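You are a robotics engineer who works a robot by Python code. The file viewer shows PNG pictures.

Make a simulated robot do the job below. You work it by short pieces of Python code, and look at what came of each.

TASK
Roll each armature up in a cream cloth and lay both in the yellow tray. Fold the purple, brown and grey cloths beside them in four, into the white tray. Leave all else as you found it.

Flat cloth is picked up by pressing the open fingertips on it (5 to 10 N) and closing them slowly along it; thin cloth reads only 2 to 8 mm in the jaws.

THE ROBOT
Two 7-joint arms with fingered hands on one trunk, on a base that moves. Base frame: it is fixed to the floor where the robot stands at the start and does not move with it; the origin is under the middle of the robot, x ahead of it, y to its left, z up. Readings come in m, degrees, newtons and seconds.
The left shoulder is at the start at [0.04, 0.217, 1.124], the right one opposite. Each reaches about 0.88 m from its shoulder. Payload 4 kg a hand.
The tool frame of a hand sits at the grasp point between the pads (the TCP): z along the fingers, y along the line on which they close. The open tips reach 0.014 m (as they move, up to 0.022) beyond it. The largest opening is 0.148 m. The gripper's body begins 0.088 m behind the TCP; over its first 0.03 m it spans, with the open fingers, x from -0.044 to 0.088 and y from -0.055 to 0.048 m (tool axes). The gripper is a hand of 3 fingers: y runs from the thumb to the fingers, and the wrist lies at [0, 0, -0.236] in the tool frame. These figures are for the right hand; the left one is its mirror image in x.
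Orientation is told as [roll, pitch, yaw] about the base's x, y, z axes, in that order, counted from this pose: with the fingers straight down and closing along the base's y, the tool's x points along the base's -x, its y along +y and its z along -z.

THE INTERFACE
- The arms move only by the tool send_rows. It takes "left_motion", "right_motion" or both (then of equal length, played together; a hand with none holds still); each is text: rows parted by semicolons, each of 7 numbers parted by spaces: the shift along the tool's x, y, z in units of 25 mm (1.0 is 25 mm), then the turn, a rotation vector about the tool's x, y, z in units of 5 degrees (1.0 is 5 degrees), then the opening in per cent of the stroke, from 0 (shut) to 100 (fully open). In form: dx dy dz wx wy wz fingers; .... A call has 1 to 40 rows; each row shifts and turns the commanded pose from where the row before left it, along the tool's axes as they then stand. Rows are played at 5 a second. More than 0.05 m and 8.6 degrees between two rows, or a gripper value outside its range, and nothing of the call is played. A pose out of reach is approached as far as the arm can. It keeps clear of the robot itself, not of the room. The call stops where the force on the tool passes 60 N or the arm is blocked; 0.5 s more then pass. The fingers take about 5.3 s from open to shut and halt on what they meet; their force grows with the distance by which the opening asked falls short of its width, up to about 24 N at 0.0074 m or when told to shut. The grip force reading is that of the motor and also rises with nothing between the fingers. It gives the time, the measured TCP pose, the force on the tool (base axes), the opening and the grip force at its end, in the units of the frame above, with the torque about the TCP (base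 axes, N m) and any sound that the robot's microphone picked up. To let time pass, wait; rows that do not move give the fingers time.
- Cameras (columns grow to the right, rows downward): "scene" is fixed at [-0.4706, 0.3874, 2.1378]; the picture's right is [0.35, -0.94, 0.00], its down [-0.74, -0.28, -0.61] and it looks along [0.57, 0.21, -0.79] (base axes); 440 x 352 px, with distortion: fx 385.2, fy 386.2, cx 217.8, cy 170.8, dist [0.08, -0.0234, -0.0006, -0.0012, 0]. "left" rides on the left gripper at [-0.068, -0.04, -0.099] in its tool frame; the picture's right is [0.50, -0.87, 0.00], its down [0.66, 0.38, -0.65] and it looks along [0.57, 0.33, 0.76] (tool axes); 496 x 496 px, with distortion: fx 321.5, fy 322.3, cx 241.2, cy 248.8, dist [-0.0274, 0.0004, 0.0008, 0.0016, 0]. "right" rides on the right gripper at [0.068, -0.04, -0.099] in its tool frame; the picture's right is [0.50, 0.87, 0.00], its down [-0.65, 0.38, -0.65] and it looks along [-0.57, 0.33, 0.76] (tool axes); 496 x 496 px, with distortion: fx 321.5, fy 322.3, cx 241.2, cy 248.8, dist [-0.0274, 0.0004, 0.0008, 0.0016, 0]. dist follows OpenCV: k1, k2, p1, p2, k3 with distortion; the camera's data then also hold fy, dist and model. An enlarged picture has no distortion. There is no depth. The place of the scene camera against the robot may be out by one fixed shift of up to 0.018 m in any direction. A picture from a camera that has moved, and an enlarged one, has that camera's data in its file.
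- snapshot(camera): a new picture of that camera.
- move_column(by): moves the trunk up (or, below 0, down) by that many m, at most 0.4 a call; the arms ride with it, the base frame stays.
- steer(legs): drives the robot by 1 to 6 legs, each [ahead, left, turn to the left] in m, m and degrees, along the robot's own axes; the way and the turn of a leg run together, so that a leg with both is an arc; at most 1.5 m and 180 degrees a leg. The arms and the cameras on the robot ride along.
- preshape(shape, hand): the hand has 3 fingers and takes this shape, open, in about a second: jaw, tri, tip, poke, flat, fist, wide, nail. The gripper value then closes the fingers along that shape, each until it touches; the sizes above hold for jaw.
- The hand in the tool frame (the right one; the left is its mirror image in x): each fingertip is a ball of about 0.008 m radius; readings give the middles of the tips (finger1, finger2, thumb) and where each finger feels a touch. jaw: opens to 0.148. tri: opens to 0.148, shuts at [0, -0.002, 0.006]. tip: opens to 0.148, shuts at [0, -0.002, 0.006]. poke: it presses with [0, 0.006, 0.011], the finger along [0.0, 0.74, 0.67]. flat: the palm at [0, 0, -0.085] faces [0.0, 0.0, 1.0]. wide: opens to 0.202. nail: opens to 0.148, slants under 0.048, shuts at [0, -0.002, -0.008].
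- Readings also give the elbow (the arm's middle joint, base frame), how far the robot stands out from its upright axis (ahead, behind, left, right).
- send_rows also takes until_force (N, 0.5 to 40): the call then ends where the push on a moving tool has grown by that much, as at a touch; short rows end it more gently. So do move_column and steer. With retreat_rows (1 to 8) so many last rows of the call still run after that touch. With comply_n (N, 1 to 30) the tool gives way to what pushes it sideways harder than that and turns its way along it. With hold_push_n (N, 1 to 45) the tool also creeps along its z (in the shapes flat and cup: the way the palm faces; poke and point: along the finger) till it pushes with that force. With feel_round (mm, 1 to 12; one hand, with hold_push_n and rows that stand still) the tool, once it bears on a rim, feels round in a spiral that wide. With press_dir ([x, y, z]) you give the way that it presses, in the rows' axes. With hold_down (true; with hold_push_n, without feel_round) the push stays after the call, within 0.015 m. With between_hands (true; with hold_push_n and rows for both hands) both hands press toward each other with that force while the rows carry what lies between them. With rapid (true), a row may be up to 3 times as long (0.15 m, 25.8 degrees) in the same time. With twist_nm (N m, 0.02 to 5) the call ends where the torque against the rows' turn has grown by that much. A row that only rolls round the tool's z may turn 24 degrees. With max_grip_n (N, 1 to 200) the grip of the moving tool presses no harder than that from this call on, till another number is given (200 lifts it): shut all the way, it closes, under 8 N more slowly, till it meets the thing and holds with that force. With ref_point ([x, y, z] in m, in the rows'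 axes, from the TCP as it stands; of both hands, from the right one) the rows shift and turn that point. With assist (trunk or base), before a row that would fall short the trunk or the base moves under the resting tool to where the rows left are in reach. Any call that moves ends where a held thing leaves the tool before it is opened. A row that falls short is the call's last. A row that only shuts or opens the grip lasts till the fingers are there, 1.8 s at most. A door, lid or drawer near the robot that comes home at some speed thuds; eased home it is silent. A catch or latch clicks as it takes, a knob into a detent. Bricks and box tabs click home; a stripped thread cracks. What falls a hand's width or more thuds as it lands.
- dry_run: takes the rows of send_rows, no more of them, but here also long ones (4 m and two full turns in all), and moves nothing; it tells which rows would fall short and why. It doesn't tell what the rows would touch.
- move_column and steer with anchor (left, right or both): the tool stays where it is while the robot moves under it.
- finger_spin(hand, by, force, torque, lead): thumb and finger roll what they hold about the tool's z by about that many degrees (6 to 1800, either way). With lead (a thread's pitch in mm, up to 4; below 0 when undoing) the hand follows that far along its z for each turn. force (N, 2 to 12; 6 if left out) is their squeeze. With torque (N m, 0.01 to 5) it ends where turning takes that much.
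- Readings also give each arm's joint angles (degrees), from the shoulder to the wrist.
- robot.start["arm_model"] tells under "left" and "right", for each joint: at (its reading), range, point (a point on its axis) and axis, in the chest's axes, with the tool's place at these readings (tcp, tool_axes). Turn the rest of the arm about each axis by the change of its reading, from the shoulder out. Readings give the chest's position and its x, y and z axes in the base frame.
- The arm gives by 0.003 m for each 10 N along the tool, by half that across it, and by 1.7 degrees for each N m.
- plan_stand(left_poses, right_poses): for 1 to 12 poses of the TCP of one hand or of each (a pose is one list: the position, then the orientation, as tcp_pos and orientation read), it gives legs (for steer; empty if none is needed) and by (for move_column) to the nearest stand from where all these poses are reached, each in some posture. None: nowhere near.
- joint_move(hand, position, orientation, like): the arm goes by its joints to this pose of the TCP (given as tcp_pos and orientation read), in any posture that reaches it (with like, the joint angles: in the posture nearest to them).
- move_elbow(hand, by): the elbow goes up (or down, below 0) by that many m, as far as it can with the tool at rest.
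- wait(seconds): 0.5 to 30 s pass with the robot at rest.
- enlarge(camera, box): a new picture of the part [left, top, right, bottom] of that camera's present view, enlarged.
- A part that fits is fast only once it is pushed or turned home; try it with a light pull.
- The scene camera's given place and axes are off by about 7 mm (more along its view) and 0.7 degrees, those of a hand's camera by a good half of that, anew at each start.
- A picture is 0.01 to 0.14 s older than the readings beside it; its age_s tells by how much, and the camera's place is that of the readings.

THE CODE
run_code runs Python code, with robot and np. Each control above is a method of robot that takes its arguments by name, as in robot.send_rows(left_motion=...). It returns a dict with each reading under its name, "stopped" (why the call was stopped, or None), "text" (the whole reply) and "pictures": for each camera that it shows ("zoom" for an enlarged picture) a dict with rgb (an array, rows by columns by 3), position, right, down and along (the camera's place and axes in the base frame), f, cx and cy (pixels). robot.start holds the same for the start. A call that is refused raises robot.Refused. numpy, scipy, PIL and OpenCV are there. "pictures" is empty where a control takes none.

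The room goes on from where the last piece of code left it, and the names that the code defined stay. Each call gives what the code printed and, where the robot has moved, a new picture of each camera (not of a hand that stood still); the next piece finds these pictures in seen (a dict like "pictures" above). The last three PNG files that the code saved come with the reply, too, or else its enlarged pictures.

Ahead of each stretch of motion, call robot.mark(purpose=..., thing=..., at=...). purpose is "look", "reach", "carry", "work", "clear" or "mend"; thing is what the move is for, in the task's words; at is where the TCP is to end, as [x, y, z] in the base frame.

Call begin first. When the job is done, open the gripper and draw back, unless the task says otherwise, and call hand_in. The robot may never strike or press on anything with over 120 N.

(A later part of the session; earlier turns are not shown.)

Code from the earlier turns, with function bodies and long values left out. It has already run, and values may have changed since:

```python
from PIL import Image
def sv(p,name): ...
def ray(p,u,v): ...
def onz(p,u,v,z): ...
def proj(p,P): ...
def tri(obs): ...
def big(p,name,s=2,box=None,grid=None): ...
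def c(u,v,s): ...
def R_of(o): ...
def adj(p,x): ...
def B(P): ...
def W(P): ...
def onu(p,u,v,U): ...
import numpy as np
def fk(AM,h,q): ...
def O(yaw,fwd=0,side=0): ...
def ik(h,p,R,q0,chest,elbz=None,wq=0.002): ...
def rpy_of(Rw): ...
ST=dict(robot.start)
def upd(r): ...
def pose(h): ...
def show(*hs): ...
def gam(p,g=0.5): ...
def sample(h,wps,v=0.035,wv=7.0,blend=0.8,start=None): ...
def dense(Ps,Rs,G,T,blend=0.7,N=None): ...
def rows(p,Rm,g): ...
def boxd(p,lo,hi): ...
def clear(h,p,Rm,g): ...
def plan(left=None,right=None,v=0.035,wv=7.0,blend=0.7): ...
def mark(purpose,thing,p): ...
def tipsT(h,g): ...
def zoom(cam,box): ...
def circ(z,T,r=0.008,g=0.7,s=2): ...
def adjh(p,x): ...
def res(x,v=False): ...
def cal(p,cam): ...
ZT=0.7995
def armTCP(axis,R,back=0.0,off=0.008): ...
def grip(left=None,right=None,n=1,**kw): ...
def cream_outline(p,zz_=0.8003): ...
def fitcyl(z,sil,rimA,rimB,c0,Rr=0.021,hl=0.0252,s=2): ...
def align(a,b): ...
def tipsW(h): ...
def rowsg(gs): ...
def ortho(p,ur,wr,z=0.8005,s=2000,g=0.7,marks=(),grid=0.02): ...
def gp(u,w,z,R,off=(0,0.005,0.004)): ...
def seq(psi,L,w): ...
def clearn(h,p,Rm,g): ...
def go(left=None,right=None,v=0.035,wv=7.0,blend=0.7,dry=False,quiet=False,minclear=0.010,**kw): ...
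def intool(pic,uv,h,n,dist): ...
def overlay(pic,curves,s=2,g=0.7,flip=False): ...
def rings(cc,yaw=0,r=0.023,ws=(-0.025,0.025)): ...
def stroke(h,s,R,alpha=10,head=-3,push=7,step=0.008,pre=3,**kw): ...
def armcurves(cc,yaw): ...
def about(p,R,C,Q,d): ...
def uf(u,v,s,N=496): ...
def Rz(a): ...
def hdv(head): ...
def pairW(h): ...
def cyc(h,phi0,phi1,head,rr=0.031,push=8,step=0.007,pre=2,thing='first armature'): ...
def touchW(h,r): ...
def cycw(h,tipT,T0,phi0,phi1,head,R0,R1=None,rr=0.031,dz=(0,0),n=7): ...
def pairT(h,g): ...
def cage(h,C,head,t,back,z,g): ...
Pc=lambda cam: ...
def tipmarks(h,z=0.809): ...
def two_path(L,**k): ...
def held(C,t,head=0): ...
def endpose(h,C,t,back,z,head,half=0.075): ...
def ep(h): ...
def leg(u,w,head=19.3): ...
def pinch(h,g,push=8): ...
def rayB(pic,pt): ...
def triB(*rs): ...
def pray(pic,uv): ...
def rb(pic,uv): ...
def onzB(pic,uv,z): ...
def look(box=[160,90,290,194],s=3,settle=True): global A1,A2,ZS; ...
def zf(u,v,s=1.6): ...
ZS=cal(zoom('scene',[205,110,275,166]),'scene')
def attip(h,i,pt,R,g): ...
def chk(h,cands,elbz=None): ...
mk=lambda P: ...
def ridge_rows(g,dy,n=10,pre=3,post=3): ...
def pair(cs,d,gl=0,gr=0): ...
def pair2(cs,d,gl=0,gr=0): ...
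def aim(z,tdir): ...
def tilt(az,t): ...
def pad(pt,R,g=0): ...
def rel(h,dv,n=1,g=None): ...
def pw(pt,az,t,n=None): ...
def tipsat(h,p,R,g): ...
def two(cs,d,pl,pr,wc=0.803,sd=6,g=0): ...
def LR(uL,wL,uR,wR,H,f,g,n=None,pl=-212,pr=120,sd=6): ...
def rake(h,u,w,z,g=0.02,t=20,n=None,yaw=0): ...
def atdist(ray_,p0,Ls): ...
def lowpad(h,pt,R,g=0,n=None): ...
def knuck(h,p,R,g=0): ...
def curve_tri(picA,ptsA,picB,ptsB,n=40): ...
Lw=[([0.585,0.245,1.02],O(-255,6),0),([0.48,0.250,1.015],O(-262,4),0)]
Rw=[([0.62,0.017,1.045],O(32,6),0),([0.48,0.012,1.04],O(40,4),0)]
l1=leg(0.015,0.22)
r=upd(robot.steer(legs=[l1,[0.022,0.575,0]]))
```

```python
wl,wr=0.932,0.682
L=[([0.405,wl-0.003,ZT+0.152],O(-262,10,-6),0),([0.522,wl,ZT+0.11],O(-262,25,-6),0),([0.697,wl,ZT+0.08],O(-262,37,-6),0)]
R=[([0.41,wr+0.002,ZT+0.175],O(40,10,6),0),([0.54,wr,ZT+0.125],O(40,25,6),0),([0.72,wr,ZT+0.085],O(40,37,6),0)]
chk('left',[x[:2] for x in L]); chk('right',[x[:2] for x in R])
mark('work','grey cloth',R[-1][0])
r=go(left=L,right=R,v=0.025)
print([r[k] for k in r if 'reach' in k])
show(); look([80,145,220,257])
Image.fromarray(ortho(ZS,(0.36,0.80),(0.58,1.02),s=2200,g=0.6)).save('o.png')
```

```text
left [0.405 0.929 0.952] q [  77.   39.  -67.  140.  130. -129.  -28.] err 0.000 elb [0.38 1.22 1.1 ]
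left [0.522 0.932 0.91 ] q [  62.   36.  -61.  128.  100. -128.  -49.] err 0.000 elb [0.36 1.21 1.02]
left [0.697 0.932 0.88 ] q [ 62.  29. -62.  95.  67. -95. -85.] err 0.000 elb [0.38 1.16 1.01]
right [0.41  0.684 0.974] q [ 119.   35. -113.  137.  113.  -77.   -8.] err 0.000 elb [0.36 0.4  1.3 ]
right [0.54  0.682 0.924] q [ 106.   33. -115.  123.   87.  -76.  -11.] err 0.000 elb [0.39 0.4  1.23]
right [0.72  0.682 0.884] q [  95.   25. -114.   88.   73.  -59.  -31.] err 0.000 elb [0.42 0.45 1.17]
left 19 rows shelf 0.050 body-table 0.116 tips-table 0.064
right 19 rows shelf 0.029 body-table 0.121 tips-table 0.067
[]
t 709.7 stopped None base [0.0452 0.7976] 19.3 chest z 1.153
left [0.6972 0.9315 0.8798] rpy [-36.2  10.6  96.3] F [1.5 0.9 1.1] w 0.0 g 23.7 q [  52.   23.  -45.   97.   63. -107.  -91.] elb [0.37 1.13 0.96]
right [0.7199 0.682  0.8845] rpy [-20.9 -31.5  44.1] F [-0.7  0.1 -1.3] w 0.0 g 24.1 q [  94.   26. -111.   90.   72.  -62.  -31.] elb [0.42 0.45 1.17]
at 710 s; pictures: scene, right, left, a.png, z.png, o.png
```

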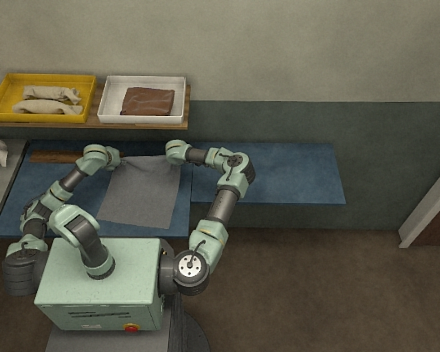

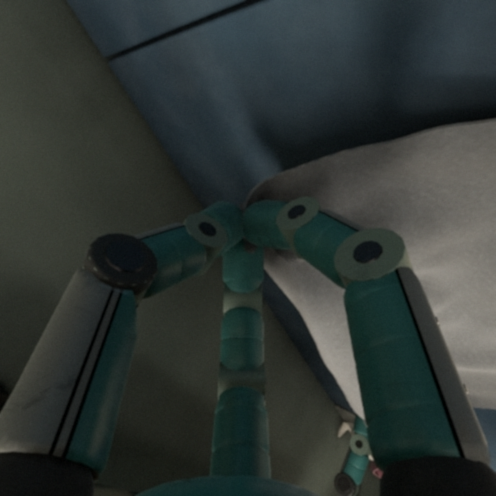

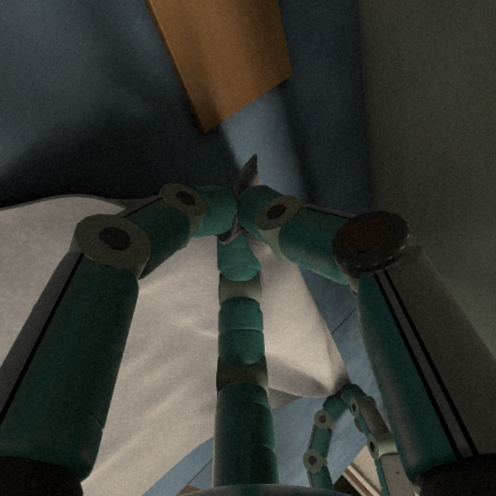

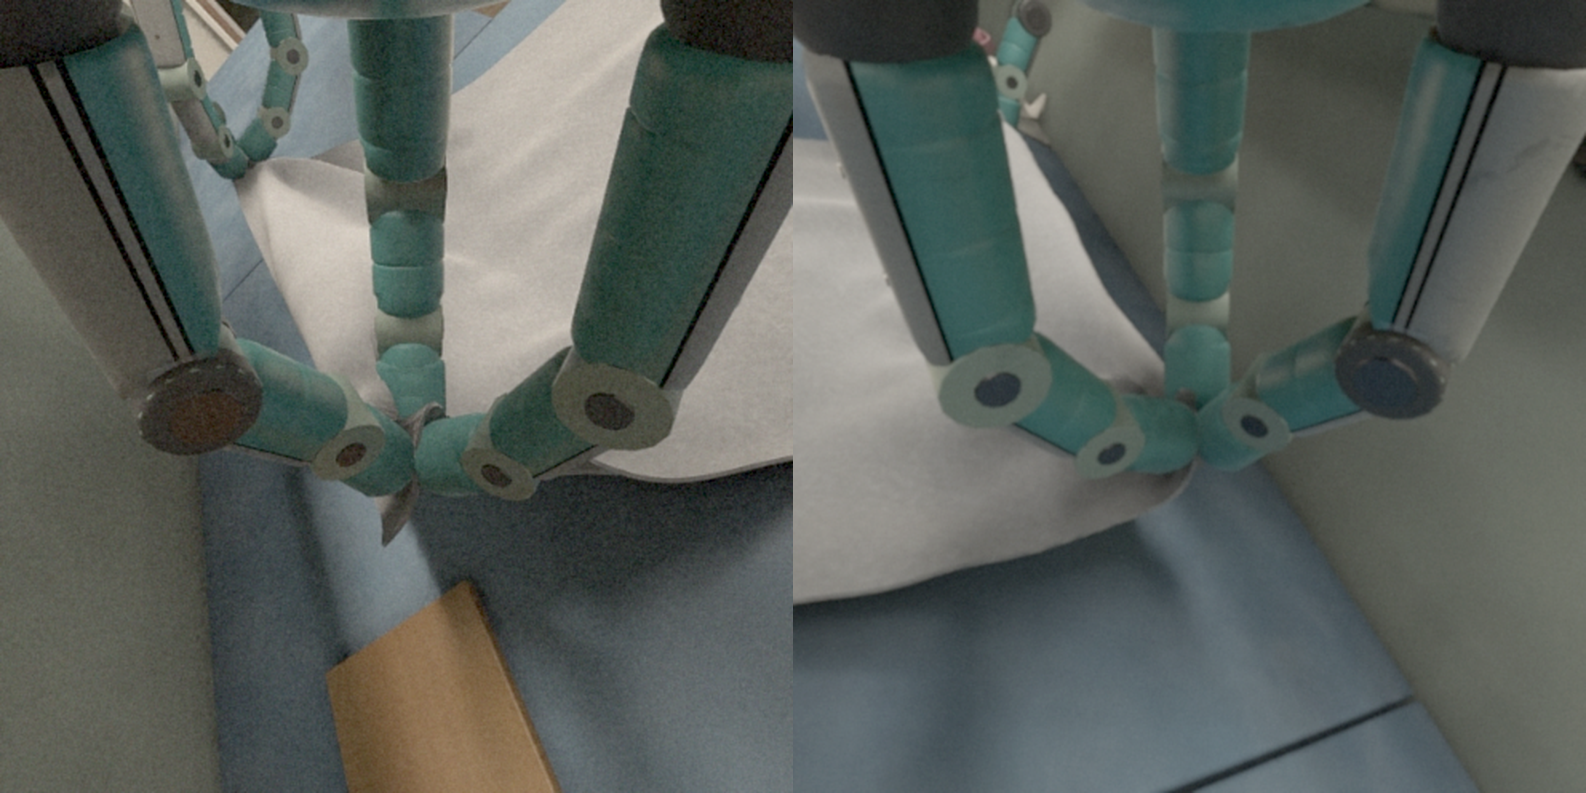

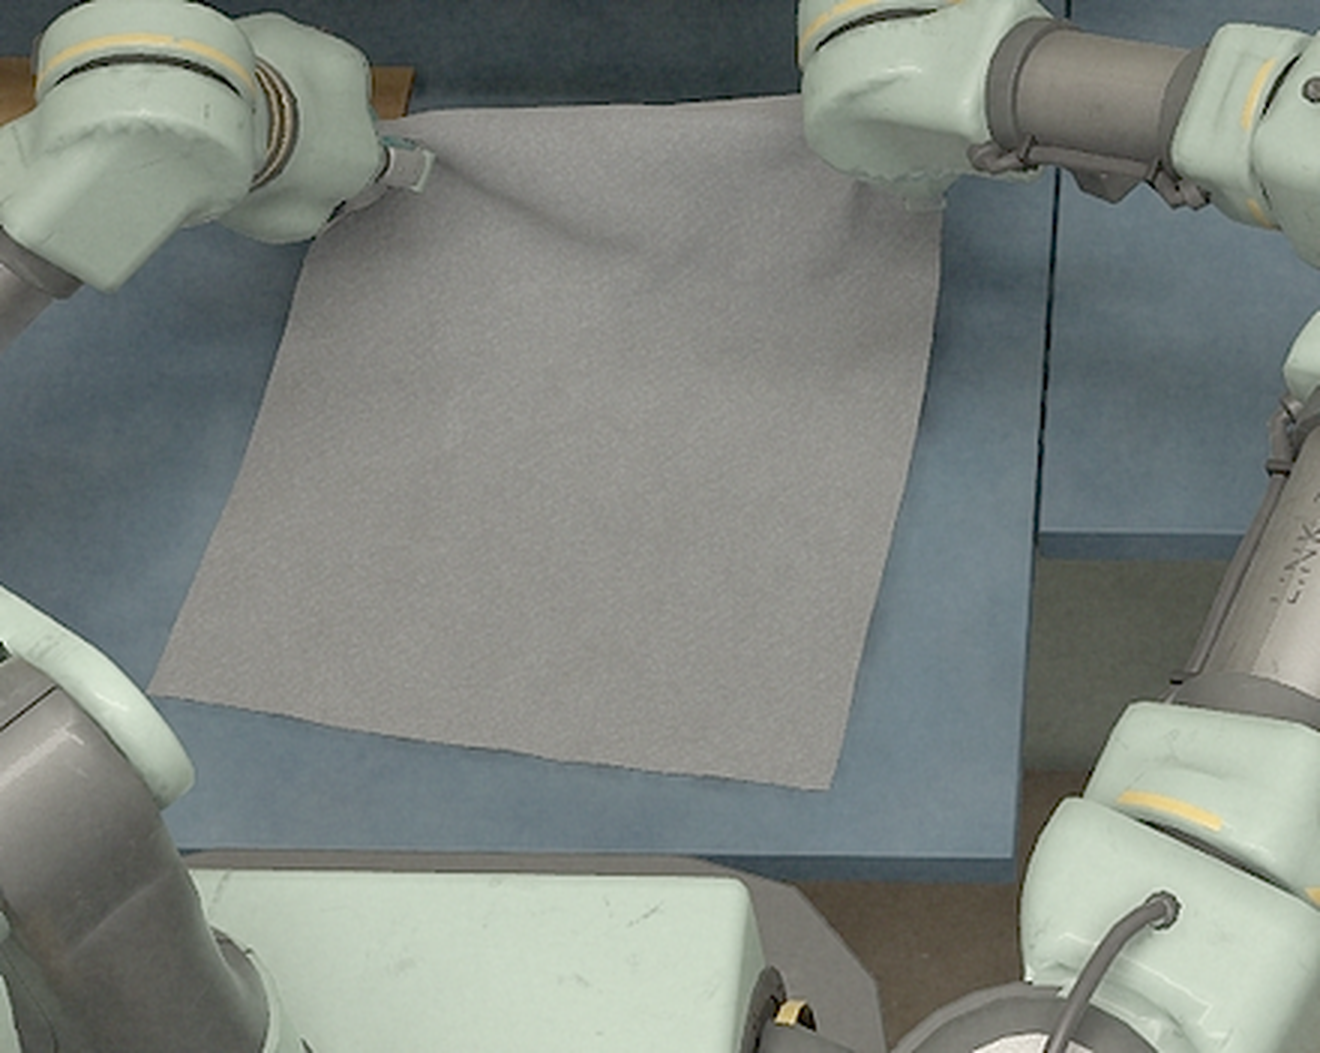

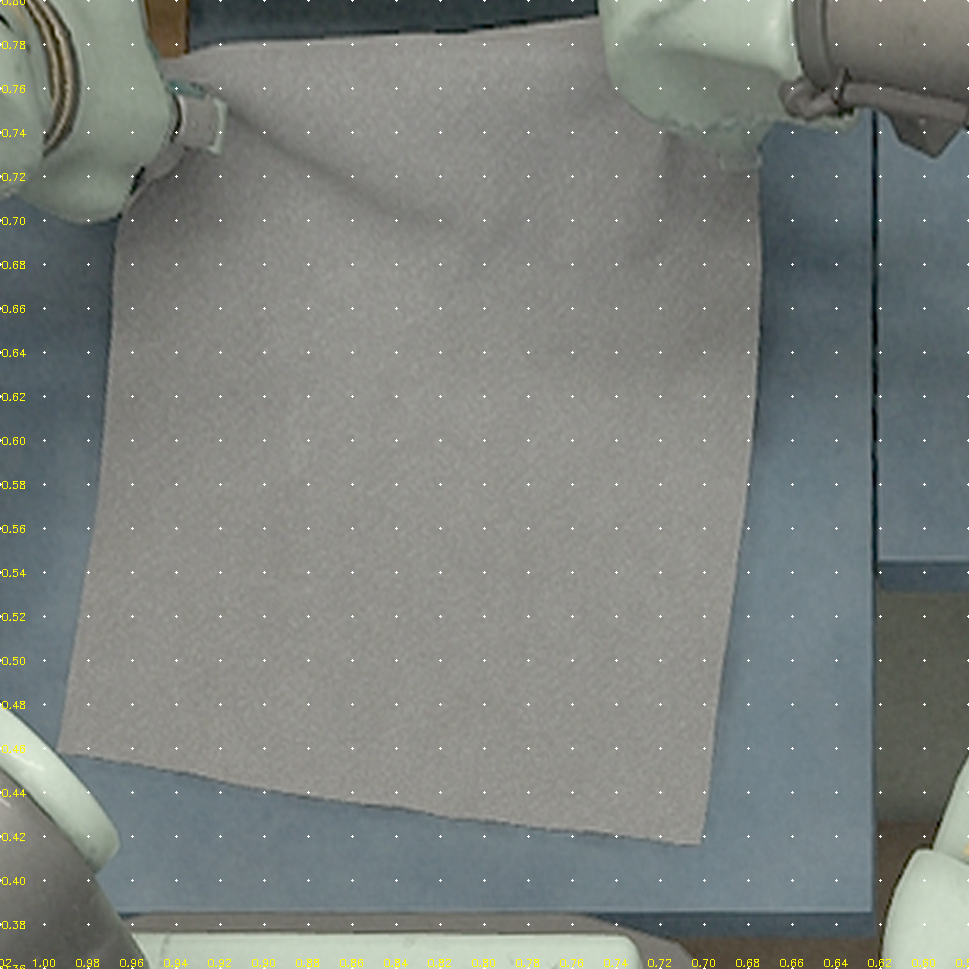

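```python
L=[([0.662,0.937,ZT+0.095],O(-262,34,-6),0),([0.612,0.944,ZT+0.098],O(-264,33,-6),0),([0.562,0.951,ZT+0.07],O(-268,33,-6),0),([0.533,0.956,ZT+0.036],O(-270,33,-6),0)]
R=[([0.665,0.690,ZT+0.12],O(38,34,6),0),([0.575,0.703,ZT+0.13],O(36,33,6),0),([0.485,0.716,ZT+0.085],O(34,32,6),0),([0.441,0.723,ZT+0.034],O(32,31,6),0)]
chk('left',[x[:2] for x in L]); chk('right',[x[:2] for x in R])
mark('work','grey cloth',R[-1][0])
r=go(left=L,right=R,v=0.022)
print([r[k] for k in r if 'reach' in k])
show(); look([80,145,220,257])
Image.fromarray(ortho(ZS,(0.36,0.72),(0.60,1.04),s=2500,g=0.6)).save('o.png')
```

```text
left [0.662 0.937 0.894] q [  53.   25.  -45.  103.   73. -115.  -83.] err 0.000 elb [0.37 1.15 0.97]
left [0.612 0.944 0.898] q [  52.   30.  -47.  114.   80. -121.  -75.] err 0.000 elb [0.35 1.18 0.97]
left [0.562 0.951 0.869] q [  46.   35.  -49.  124.   77. -122.  -73.] err 0.000 elb [0.32 1.2  0.95]
left [0.533 0.956 0.836] q [  40.   37.  -51.  128.   71. -119.  -75.] err 0.000 elb [0.3  1.21 0.93]
right [0.665 0.69  0.92 ] q [ 100.   28. -112.  101.   79.  -69.  -22.] err 0.000 elb [0.42 0.43 1.2 ]
right [0.575 0.703 0.93 ] q [ 104.   29. -114.  121.   79.  -79.   -0.] err 0.000 elb [0.41 0.42 1.22]
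right [0.485 0.716 0.884] q [  99.   25. -118.  136.   73.  -92.   26.] err 0.000 elb [0.42 0.45 1.19]
right [0.441 0.723 0.834] q [  91.   21. -122.  139.   68. -101.   40.] err 0.000 elb [0.43 0.47 1.14]
left 17 rows shelf 0.051 body-table 0.077 tips-table 0.020
right 17 rows shelf 0.028 body-table 0.077 tips-table 0.017
[]
t 713.5 stopped None base [0.0452 0.7976] 19.3 chest z 1.1523
left [0.5329 0.9555 0.8357] rpy [-32.9   6.2  90.4] F [1.8 0.6 1.5] w 0.0 g 23.6 q [  39.   36.  -49.  129.   72. -122.  -74.] elb [0.29 1.21 0.92]
right [0.4417 0.7239 0.8326] rpy [-12.  -29.6  33.4] F [ 0.1 -0.4 -1.1] w 0.0 g 24.6 q [  92.   21. -123.  140.   67. -101.   42.] elb [0.43 0.47 1.15]
at 714 s; pictures: scene, right, left, a.png, z.png, o.png
```

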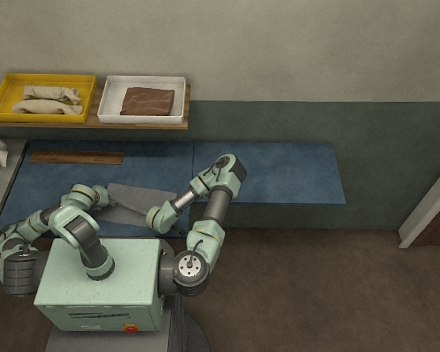

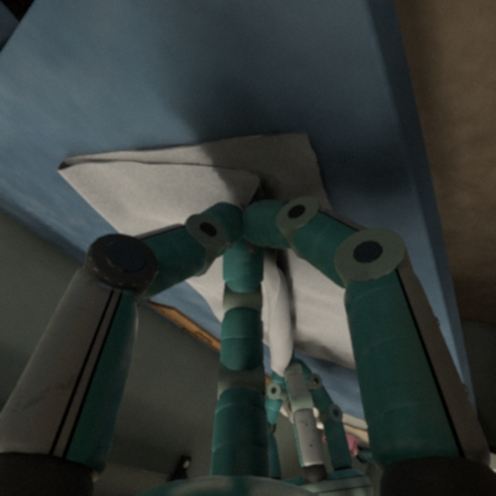

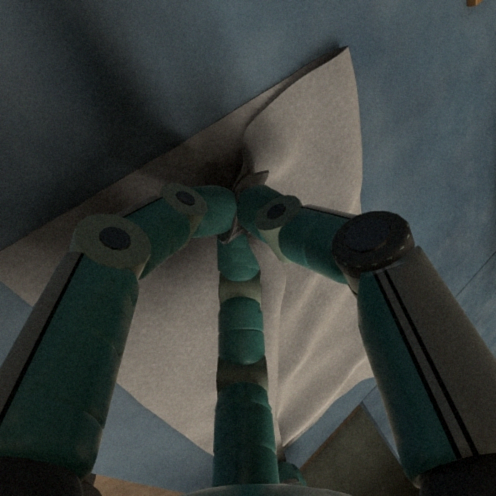

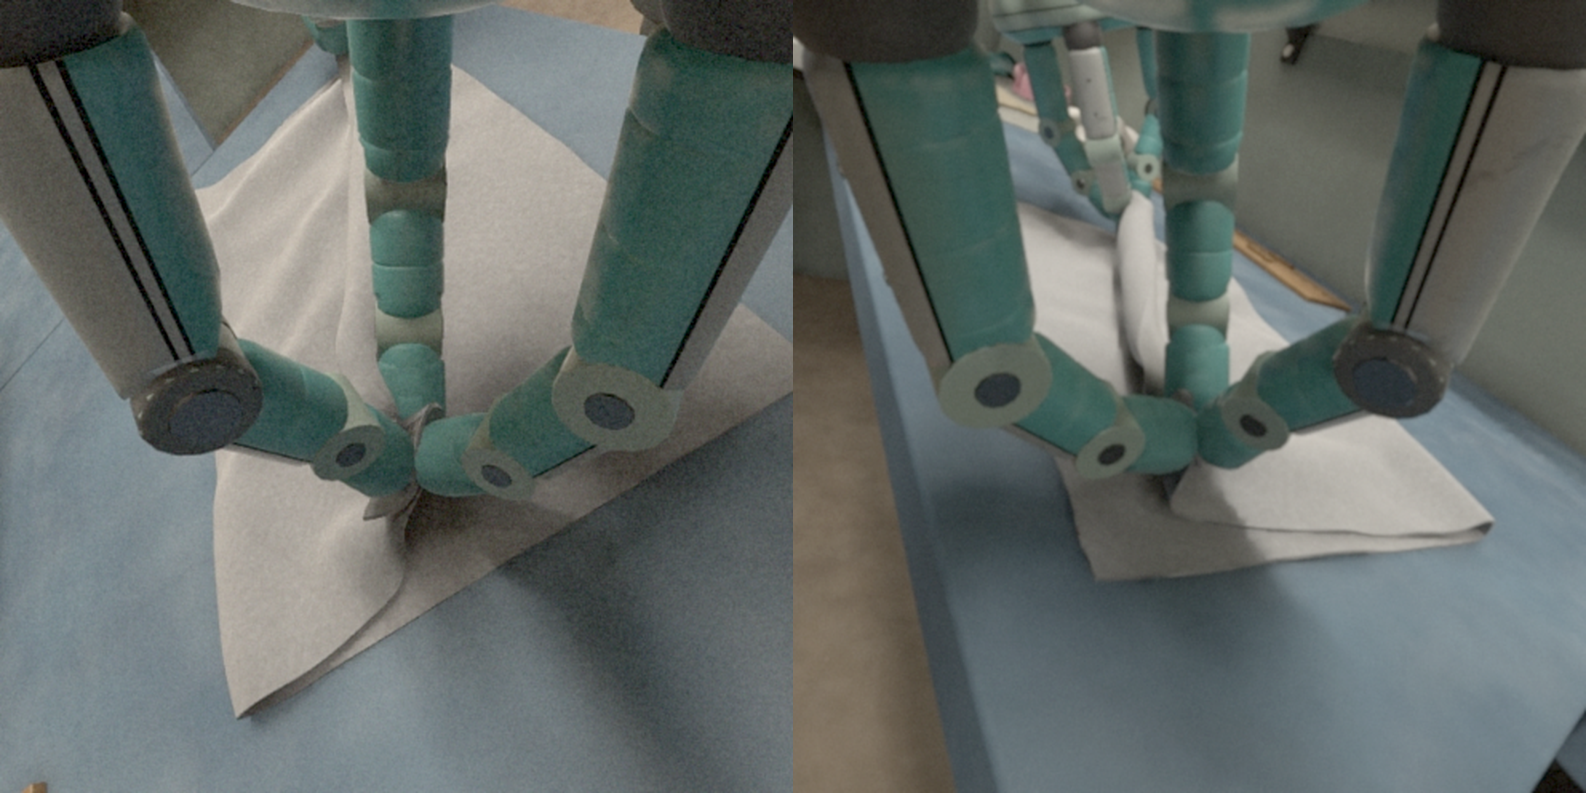

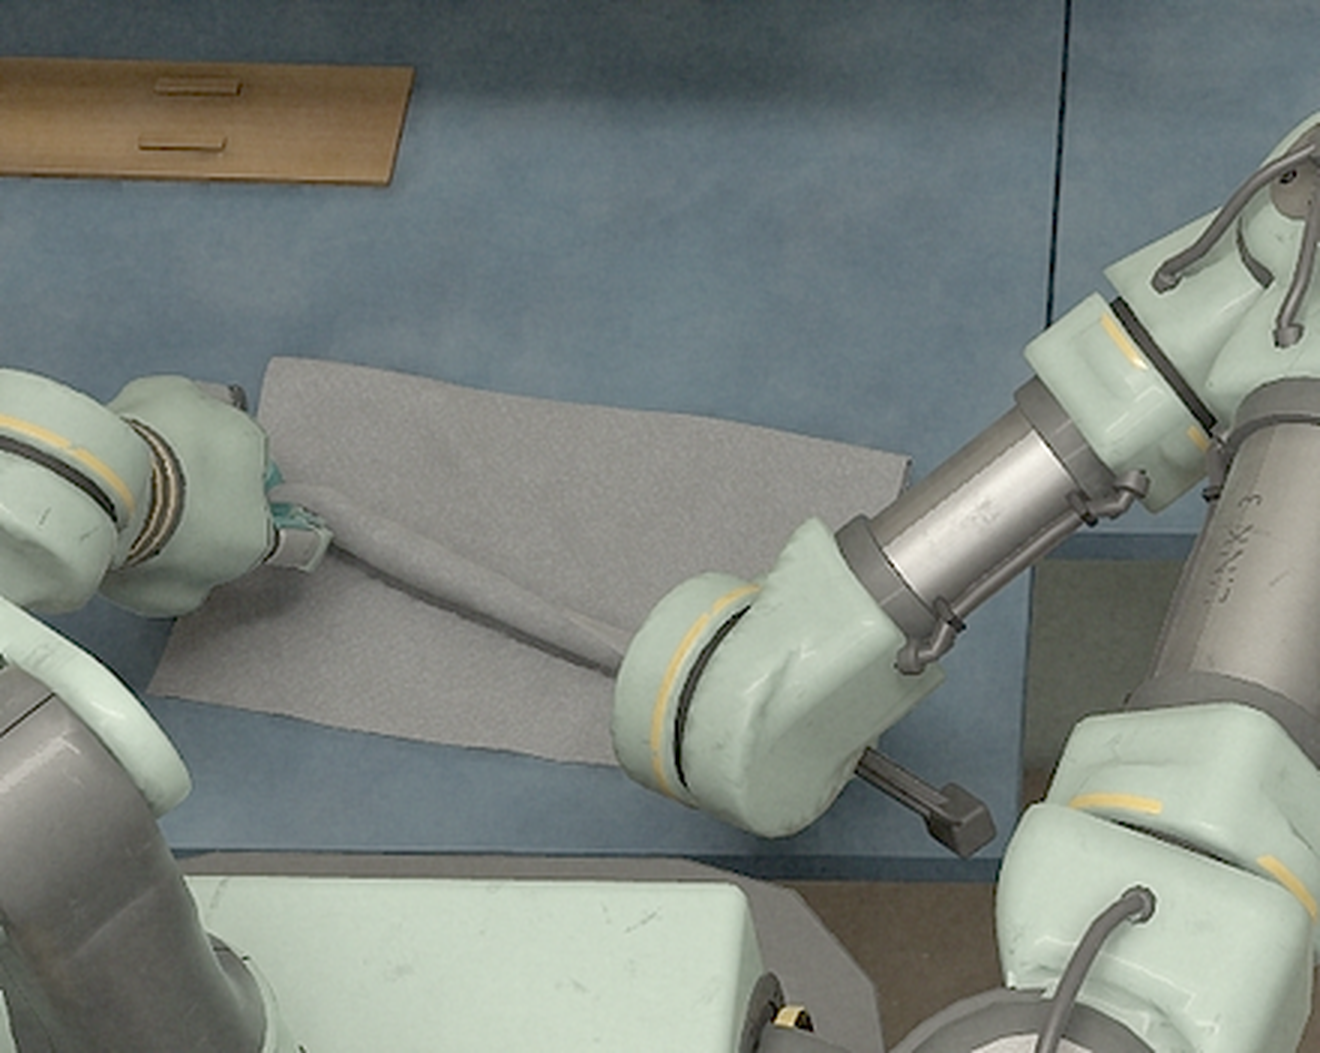

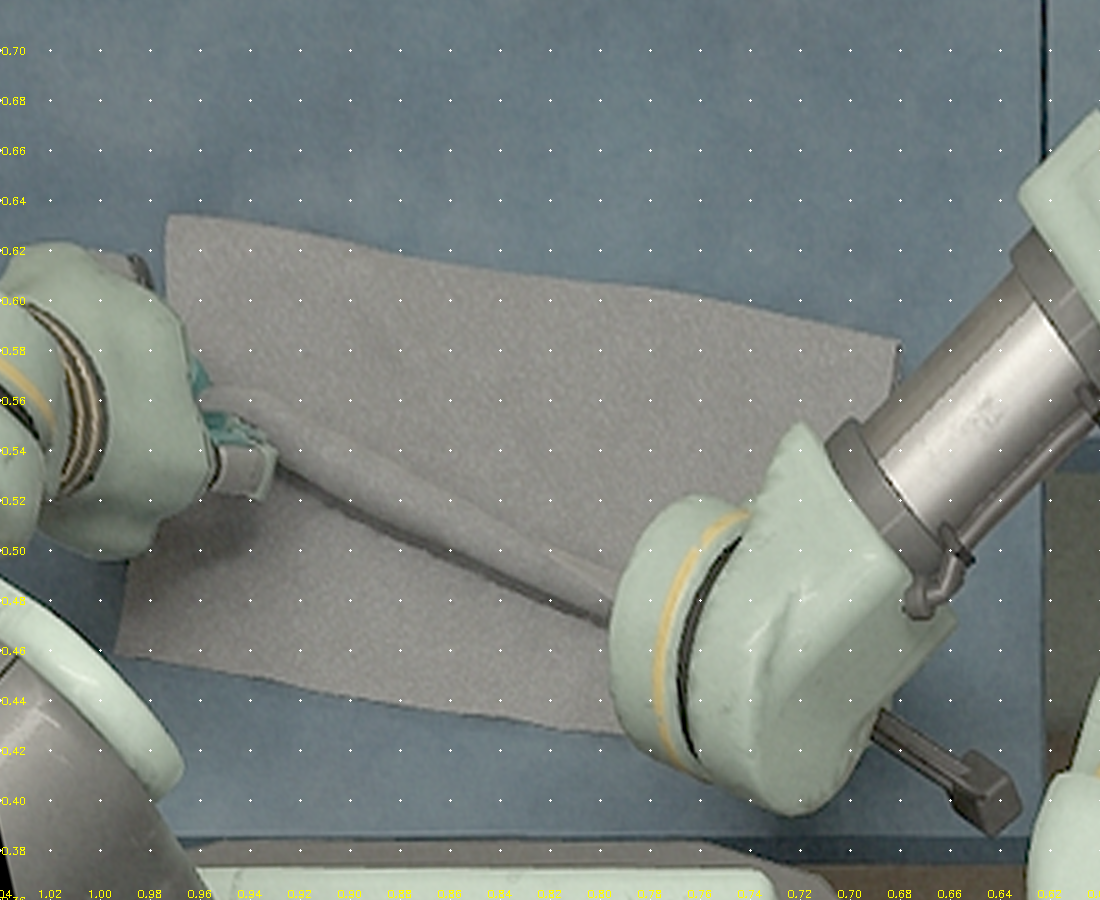

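```python
show()
look([80,145,220,257])
```

```text
t 713.5 stopped None base [0.0452 0.7976] 19.3 chest z 1.1523
left [0.5329 0.9555 0.8357] rpy [-32.9   6.2  90.4] F [1.8 0.6 1.5] w 0.0 g 23.6 q [  39.   36.  -49.  129.   72. -122.  -74.] elb [0.29 1.21 0.92]
right [0.4417 0.7239 0.8326] rpy [-12.  -29.6  33.4] F [ 0.1 -0.4 -1.1] w 0.0 g 24.6 q [  92.   21. -123.  140.   67. -101.   42.] elb [0.43 0.47 1.15]
at 714 s; pictures: a.png, z.png
```

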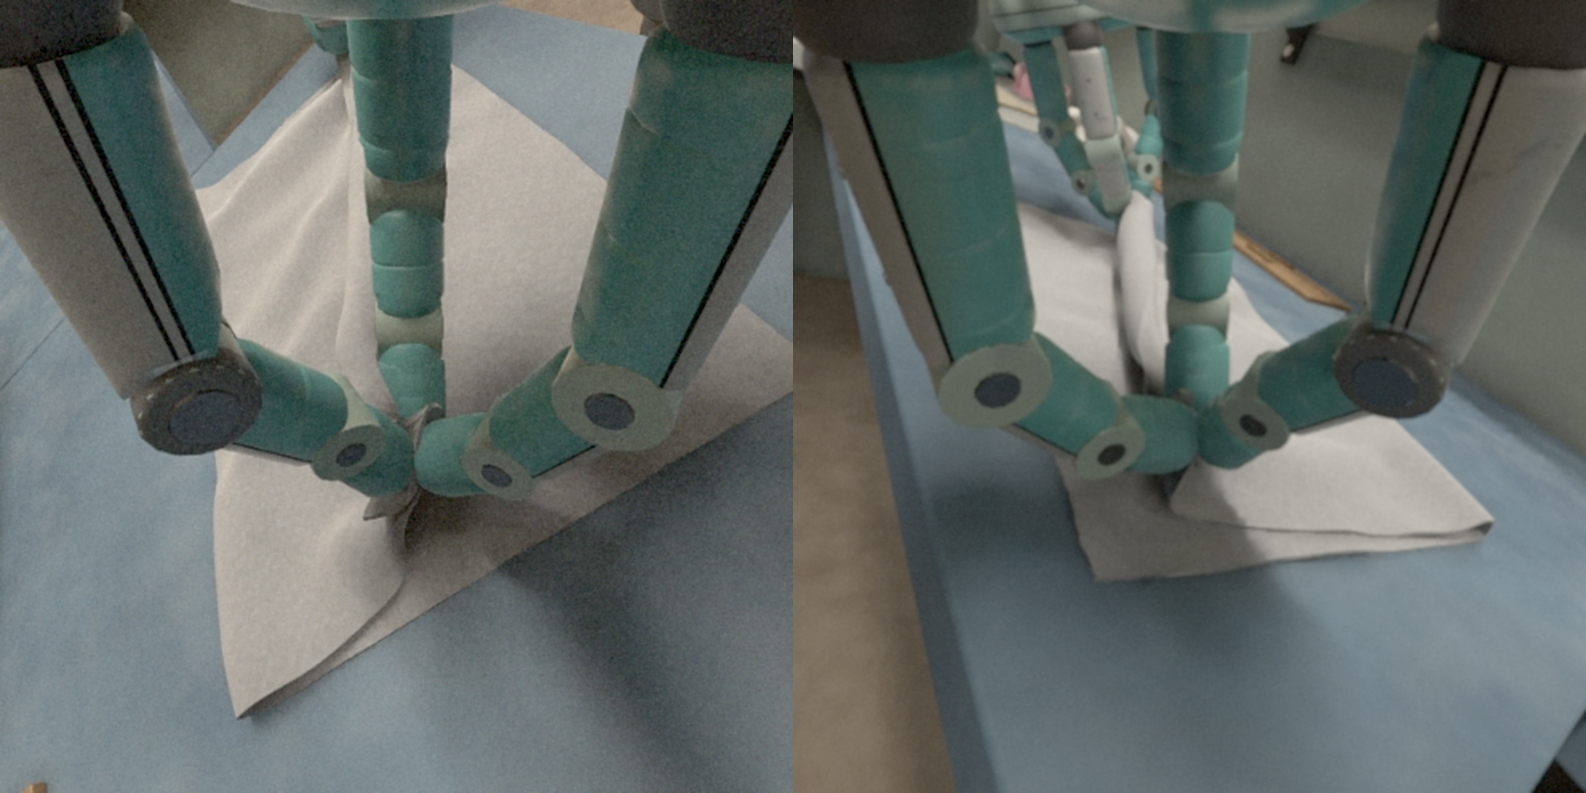

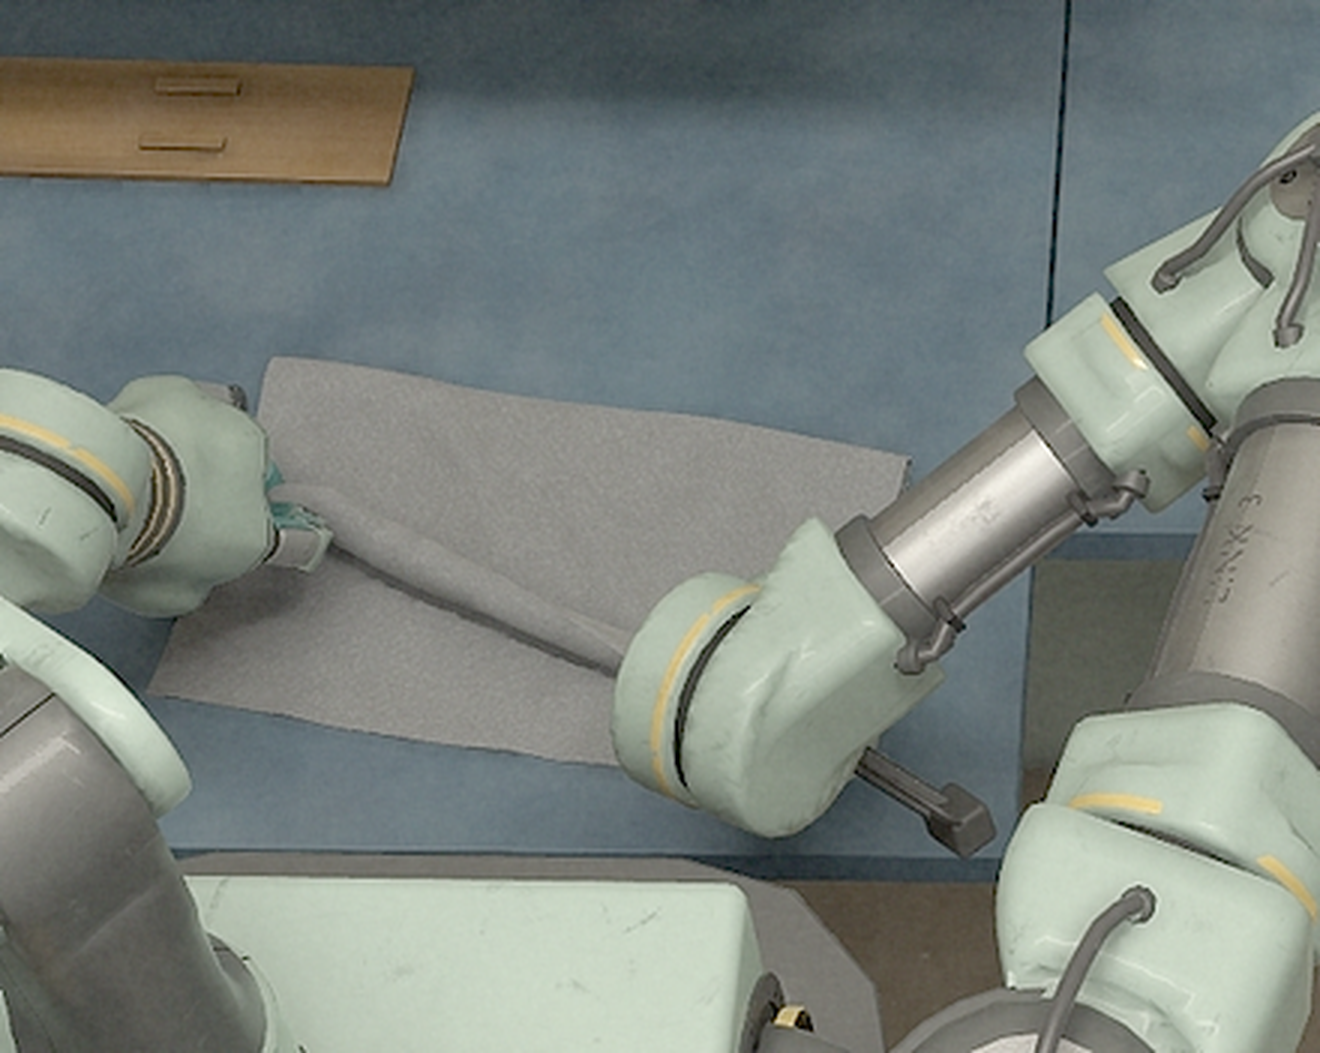

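```python
z1=zoom('right',[150,90,290,290]); z2=zoom('left',[170,200,330,400]); z3=zoom('scene',[100,185,150,225])
Image.fromarray(overlay(z1,[],2.0,0.7)).save('a.png'); Image.fromarray(overlay(z2,[],2.0,0.6)).save('b.png'); Image.fromarray(overlay(z3,[],2.4,0.6)).save('z.png')
print(tipsW('left').round(3), tipsW('right').round(3))
```

```text
[[0.53  0.962 0.826]
 [0.53  0.947 0.827]
 [0.54  0.955 0.832]] [[0.436 0.725 0.824]
 [0.448 0.735 0.83 ]
 [0.447 0.72  0.828]]
at 714 s; pictures: a.png, b.png, z.png
```

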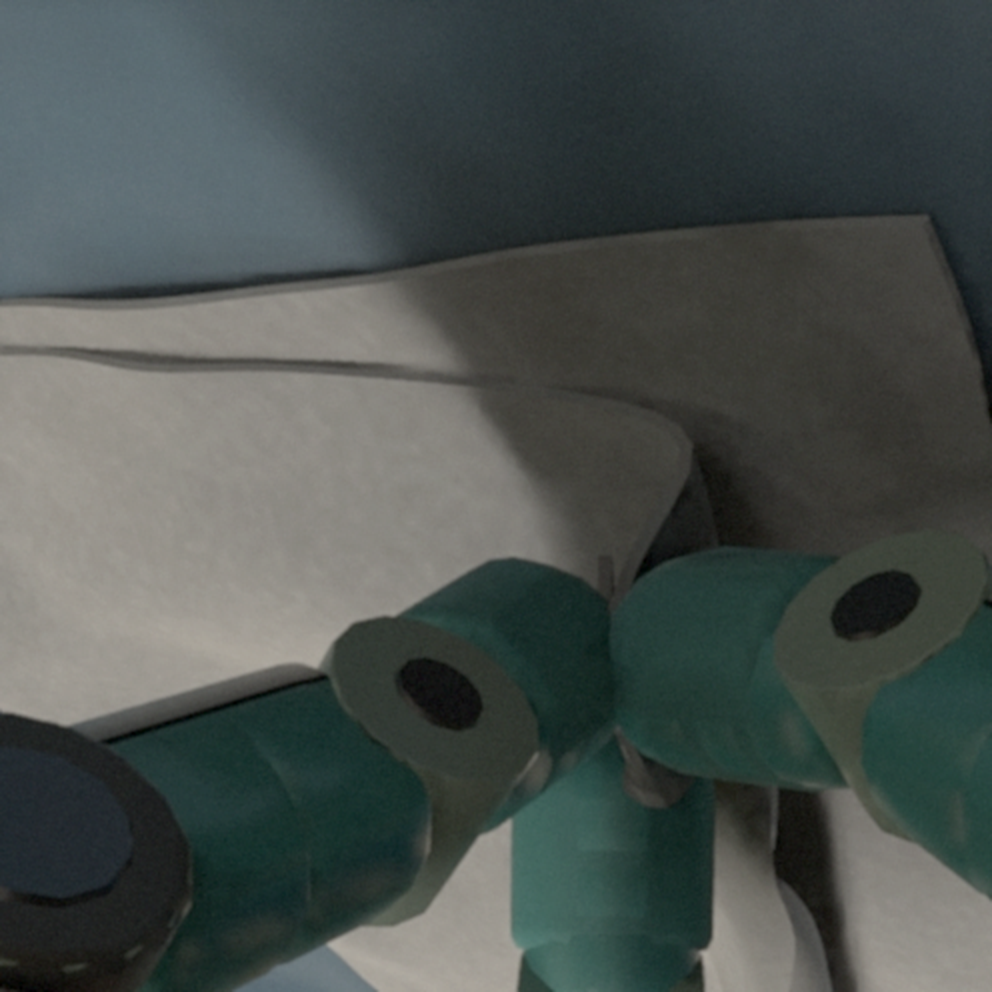

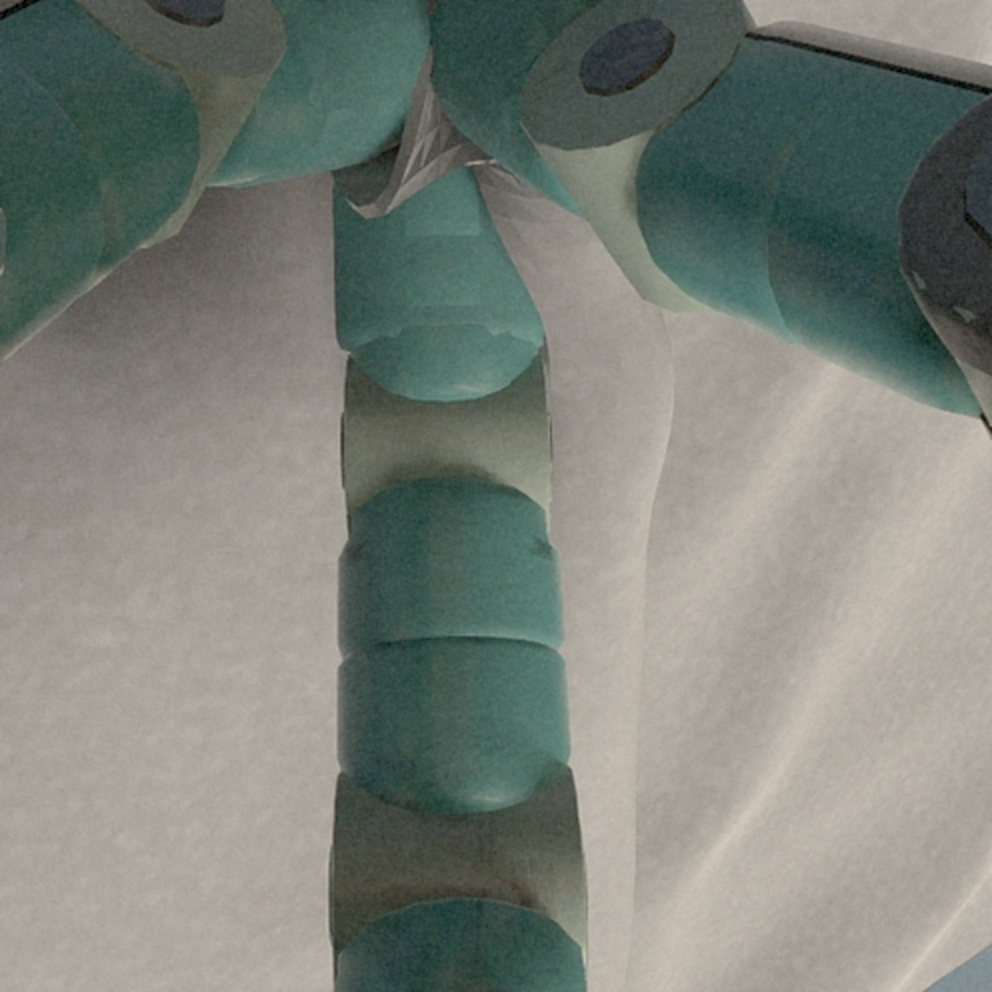

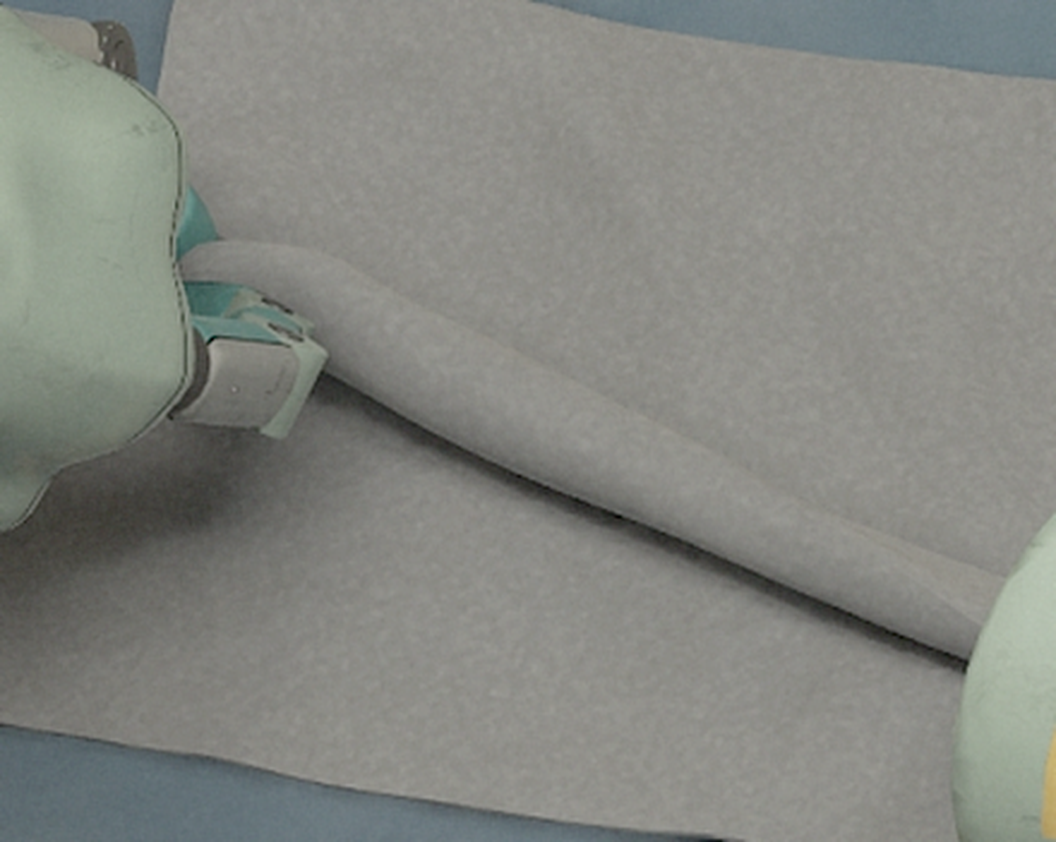

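```python
z1=zoom('right',[225,250,345,420]); z2=zoom('left',[170,90,330,260])
Image.fromarray(overlay(z1,[],2.0,0.7,True)).save('a.png'); Image.fromarray(overlay(z2,[],2.0,0.6,True)).save('b.png')
```

```text
at 714 s; pictures: a.png, b.png
```

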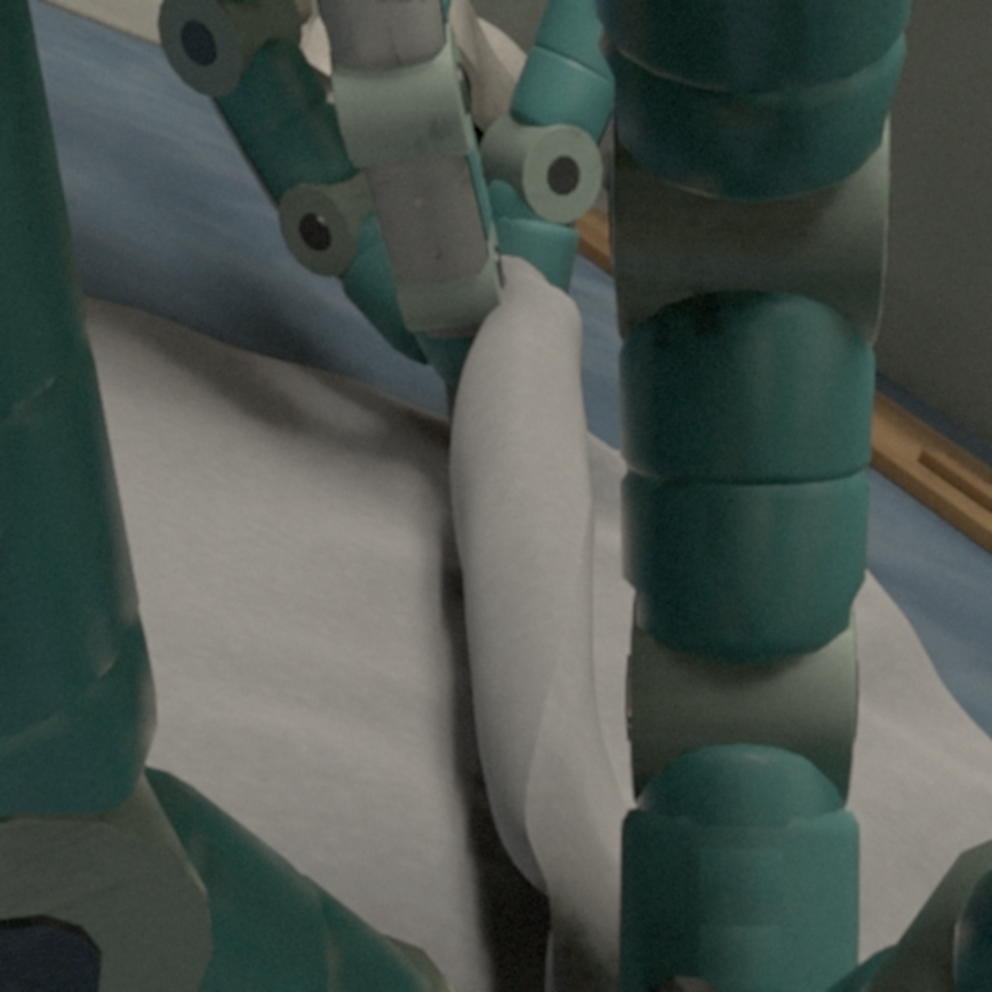

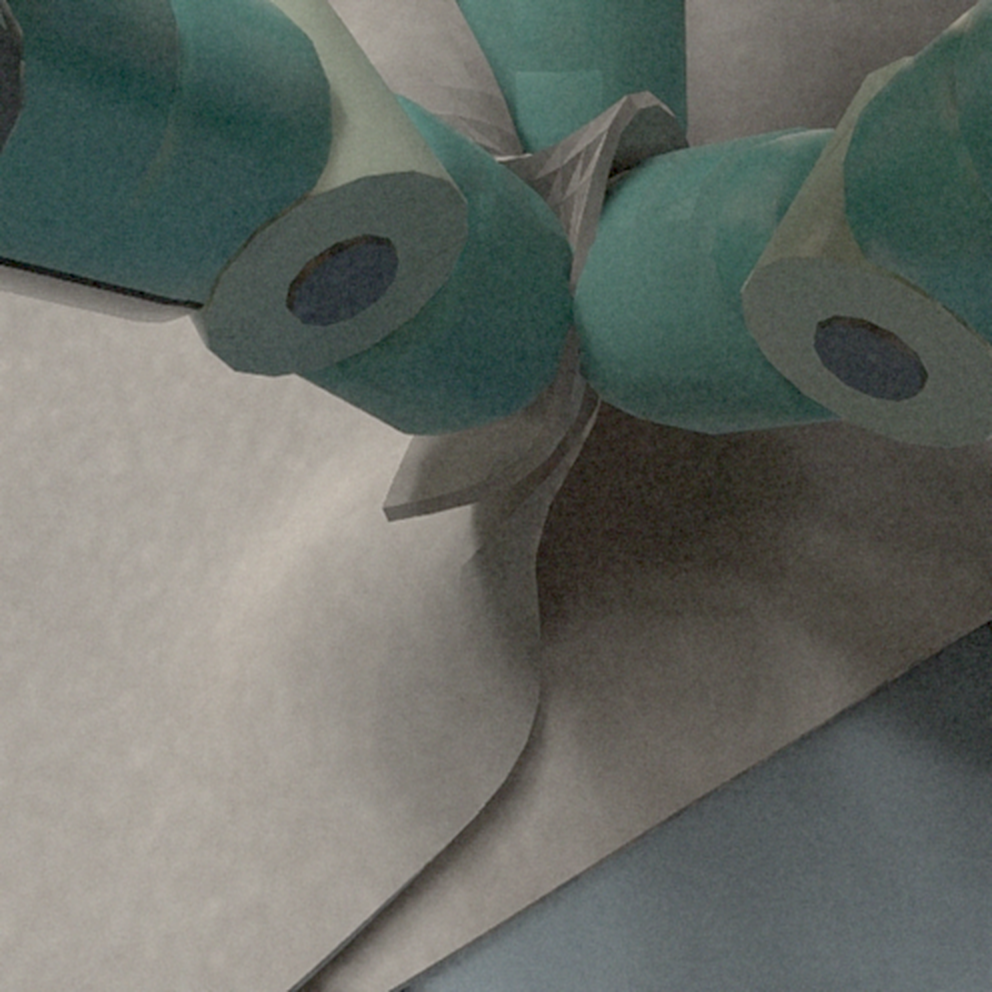

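```python
mark('clear','grey cloth',[0.47,0.975,0.86])
L=[([0.531,0.956,0.829],O(-270,22,-6),0.012,3),([0.524,0.957,0.823],O(-270,8,-6),0.034,5),([0.490,0.966,0.823],O(-270,4,-6),0.036,4),([0.455,0.978,0.830],O(-270,8,-6),0.036,4),([0.445,0.985,0.875],O(-270,15,-10),0.03,3)]
R=[([0.440,0.722,0.828],O(32,28,8),0.012,3),([0.438,0.719,0.826],O(32,24,10),0.028,5),([0.425,0.705,0.830],O(32,24,10),0.03,4),([0.415,0.695,0.850],O(36,22,12),0.03,4),([0.420,0.690,0.875],O(45,18,14),0.03,3)]
go(left=L,right=R,dry=True)
r=go(left=L,right=R,quiet=True); show(); look([80,145,220,257])
```

```text
left 22 rows shelf 0.115 body-table 0.077 tips-table 0.006
right 22 rows shelf 0.241 body-table 0.073 tips-table 0.005
every row is in reach
left fingertips at the last pose, as now bent (base frame): [[0.088, 1.08, 0.866], [0.093, 1.067, 0.868], [0.101, 1.078, 0.87]]
right fingertips at the last pose, as now bent (base frame): [[0.162, 0.787, 0.867], [0.167, 0.802, 0.871], [0.174, 0.79, 0.869]]
t 718.3 stopped None base [0.0452 0.7976] 19.3 chest z 1.1524
left [0.4443 0.9852 0.8751] rpy [-14.9  10.1  89.8] F [0.1 0.4 0.4] w 0.0296 g 0.1 q [  49.   48.  -50.  138.  108. -125.  -61.] elb [0.3  1.27 1.  ]
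right [0.4196 0.69   0.8753] rpy [ -2.5 -22.4  43.1] F [-0.4 -0.4 -1. ] w 0.0298 g 0.0 q [ 101.   37. -119.  143.   74.  -75.    4.] elb [0.39 0.38 1.2 ]
at 718 s; pictures: scene, right, left, a.png, z.png
```

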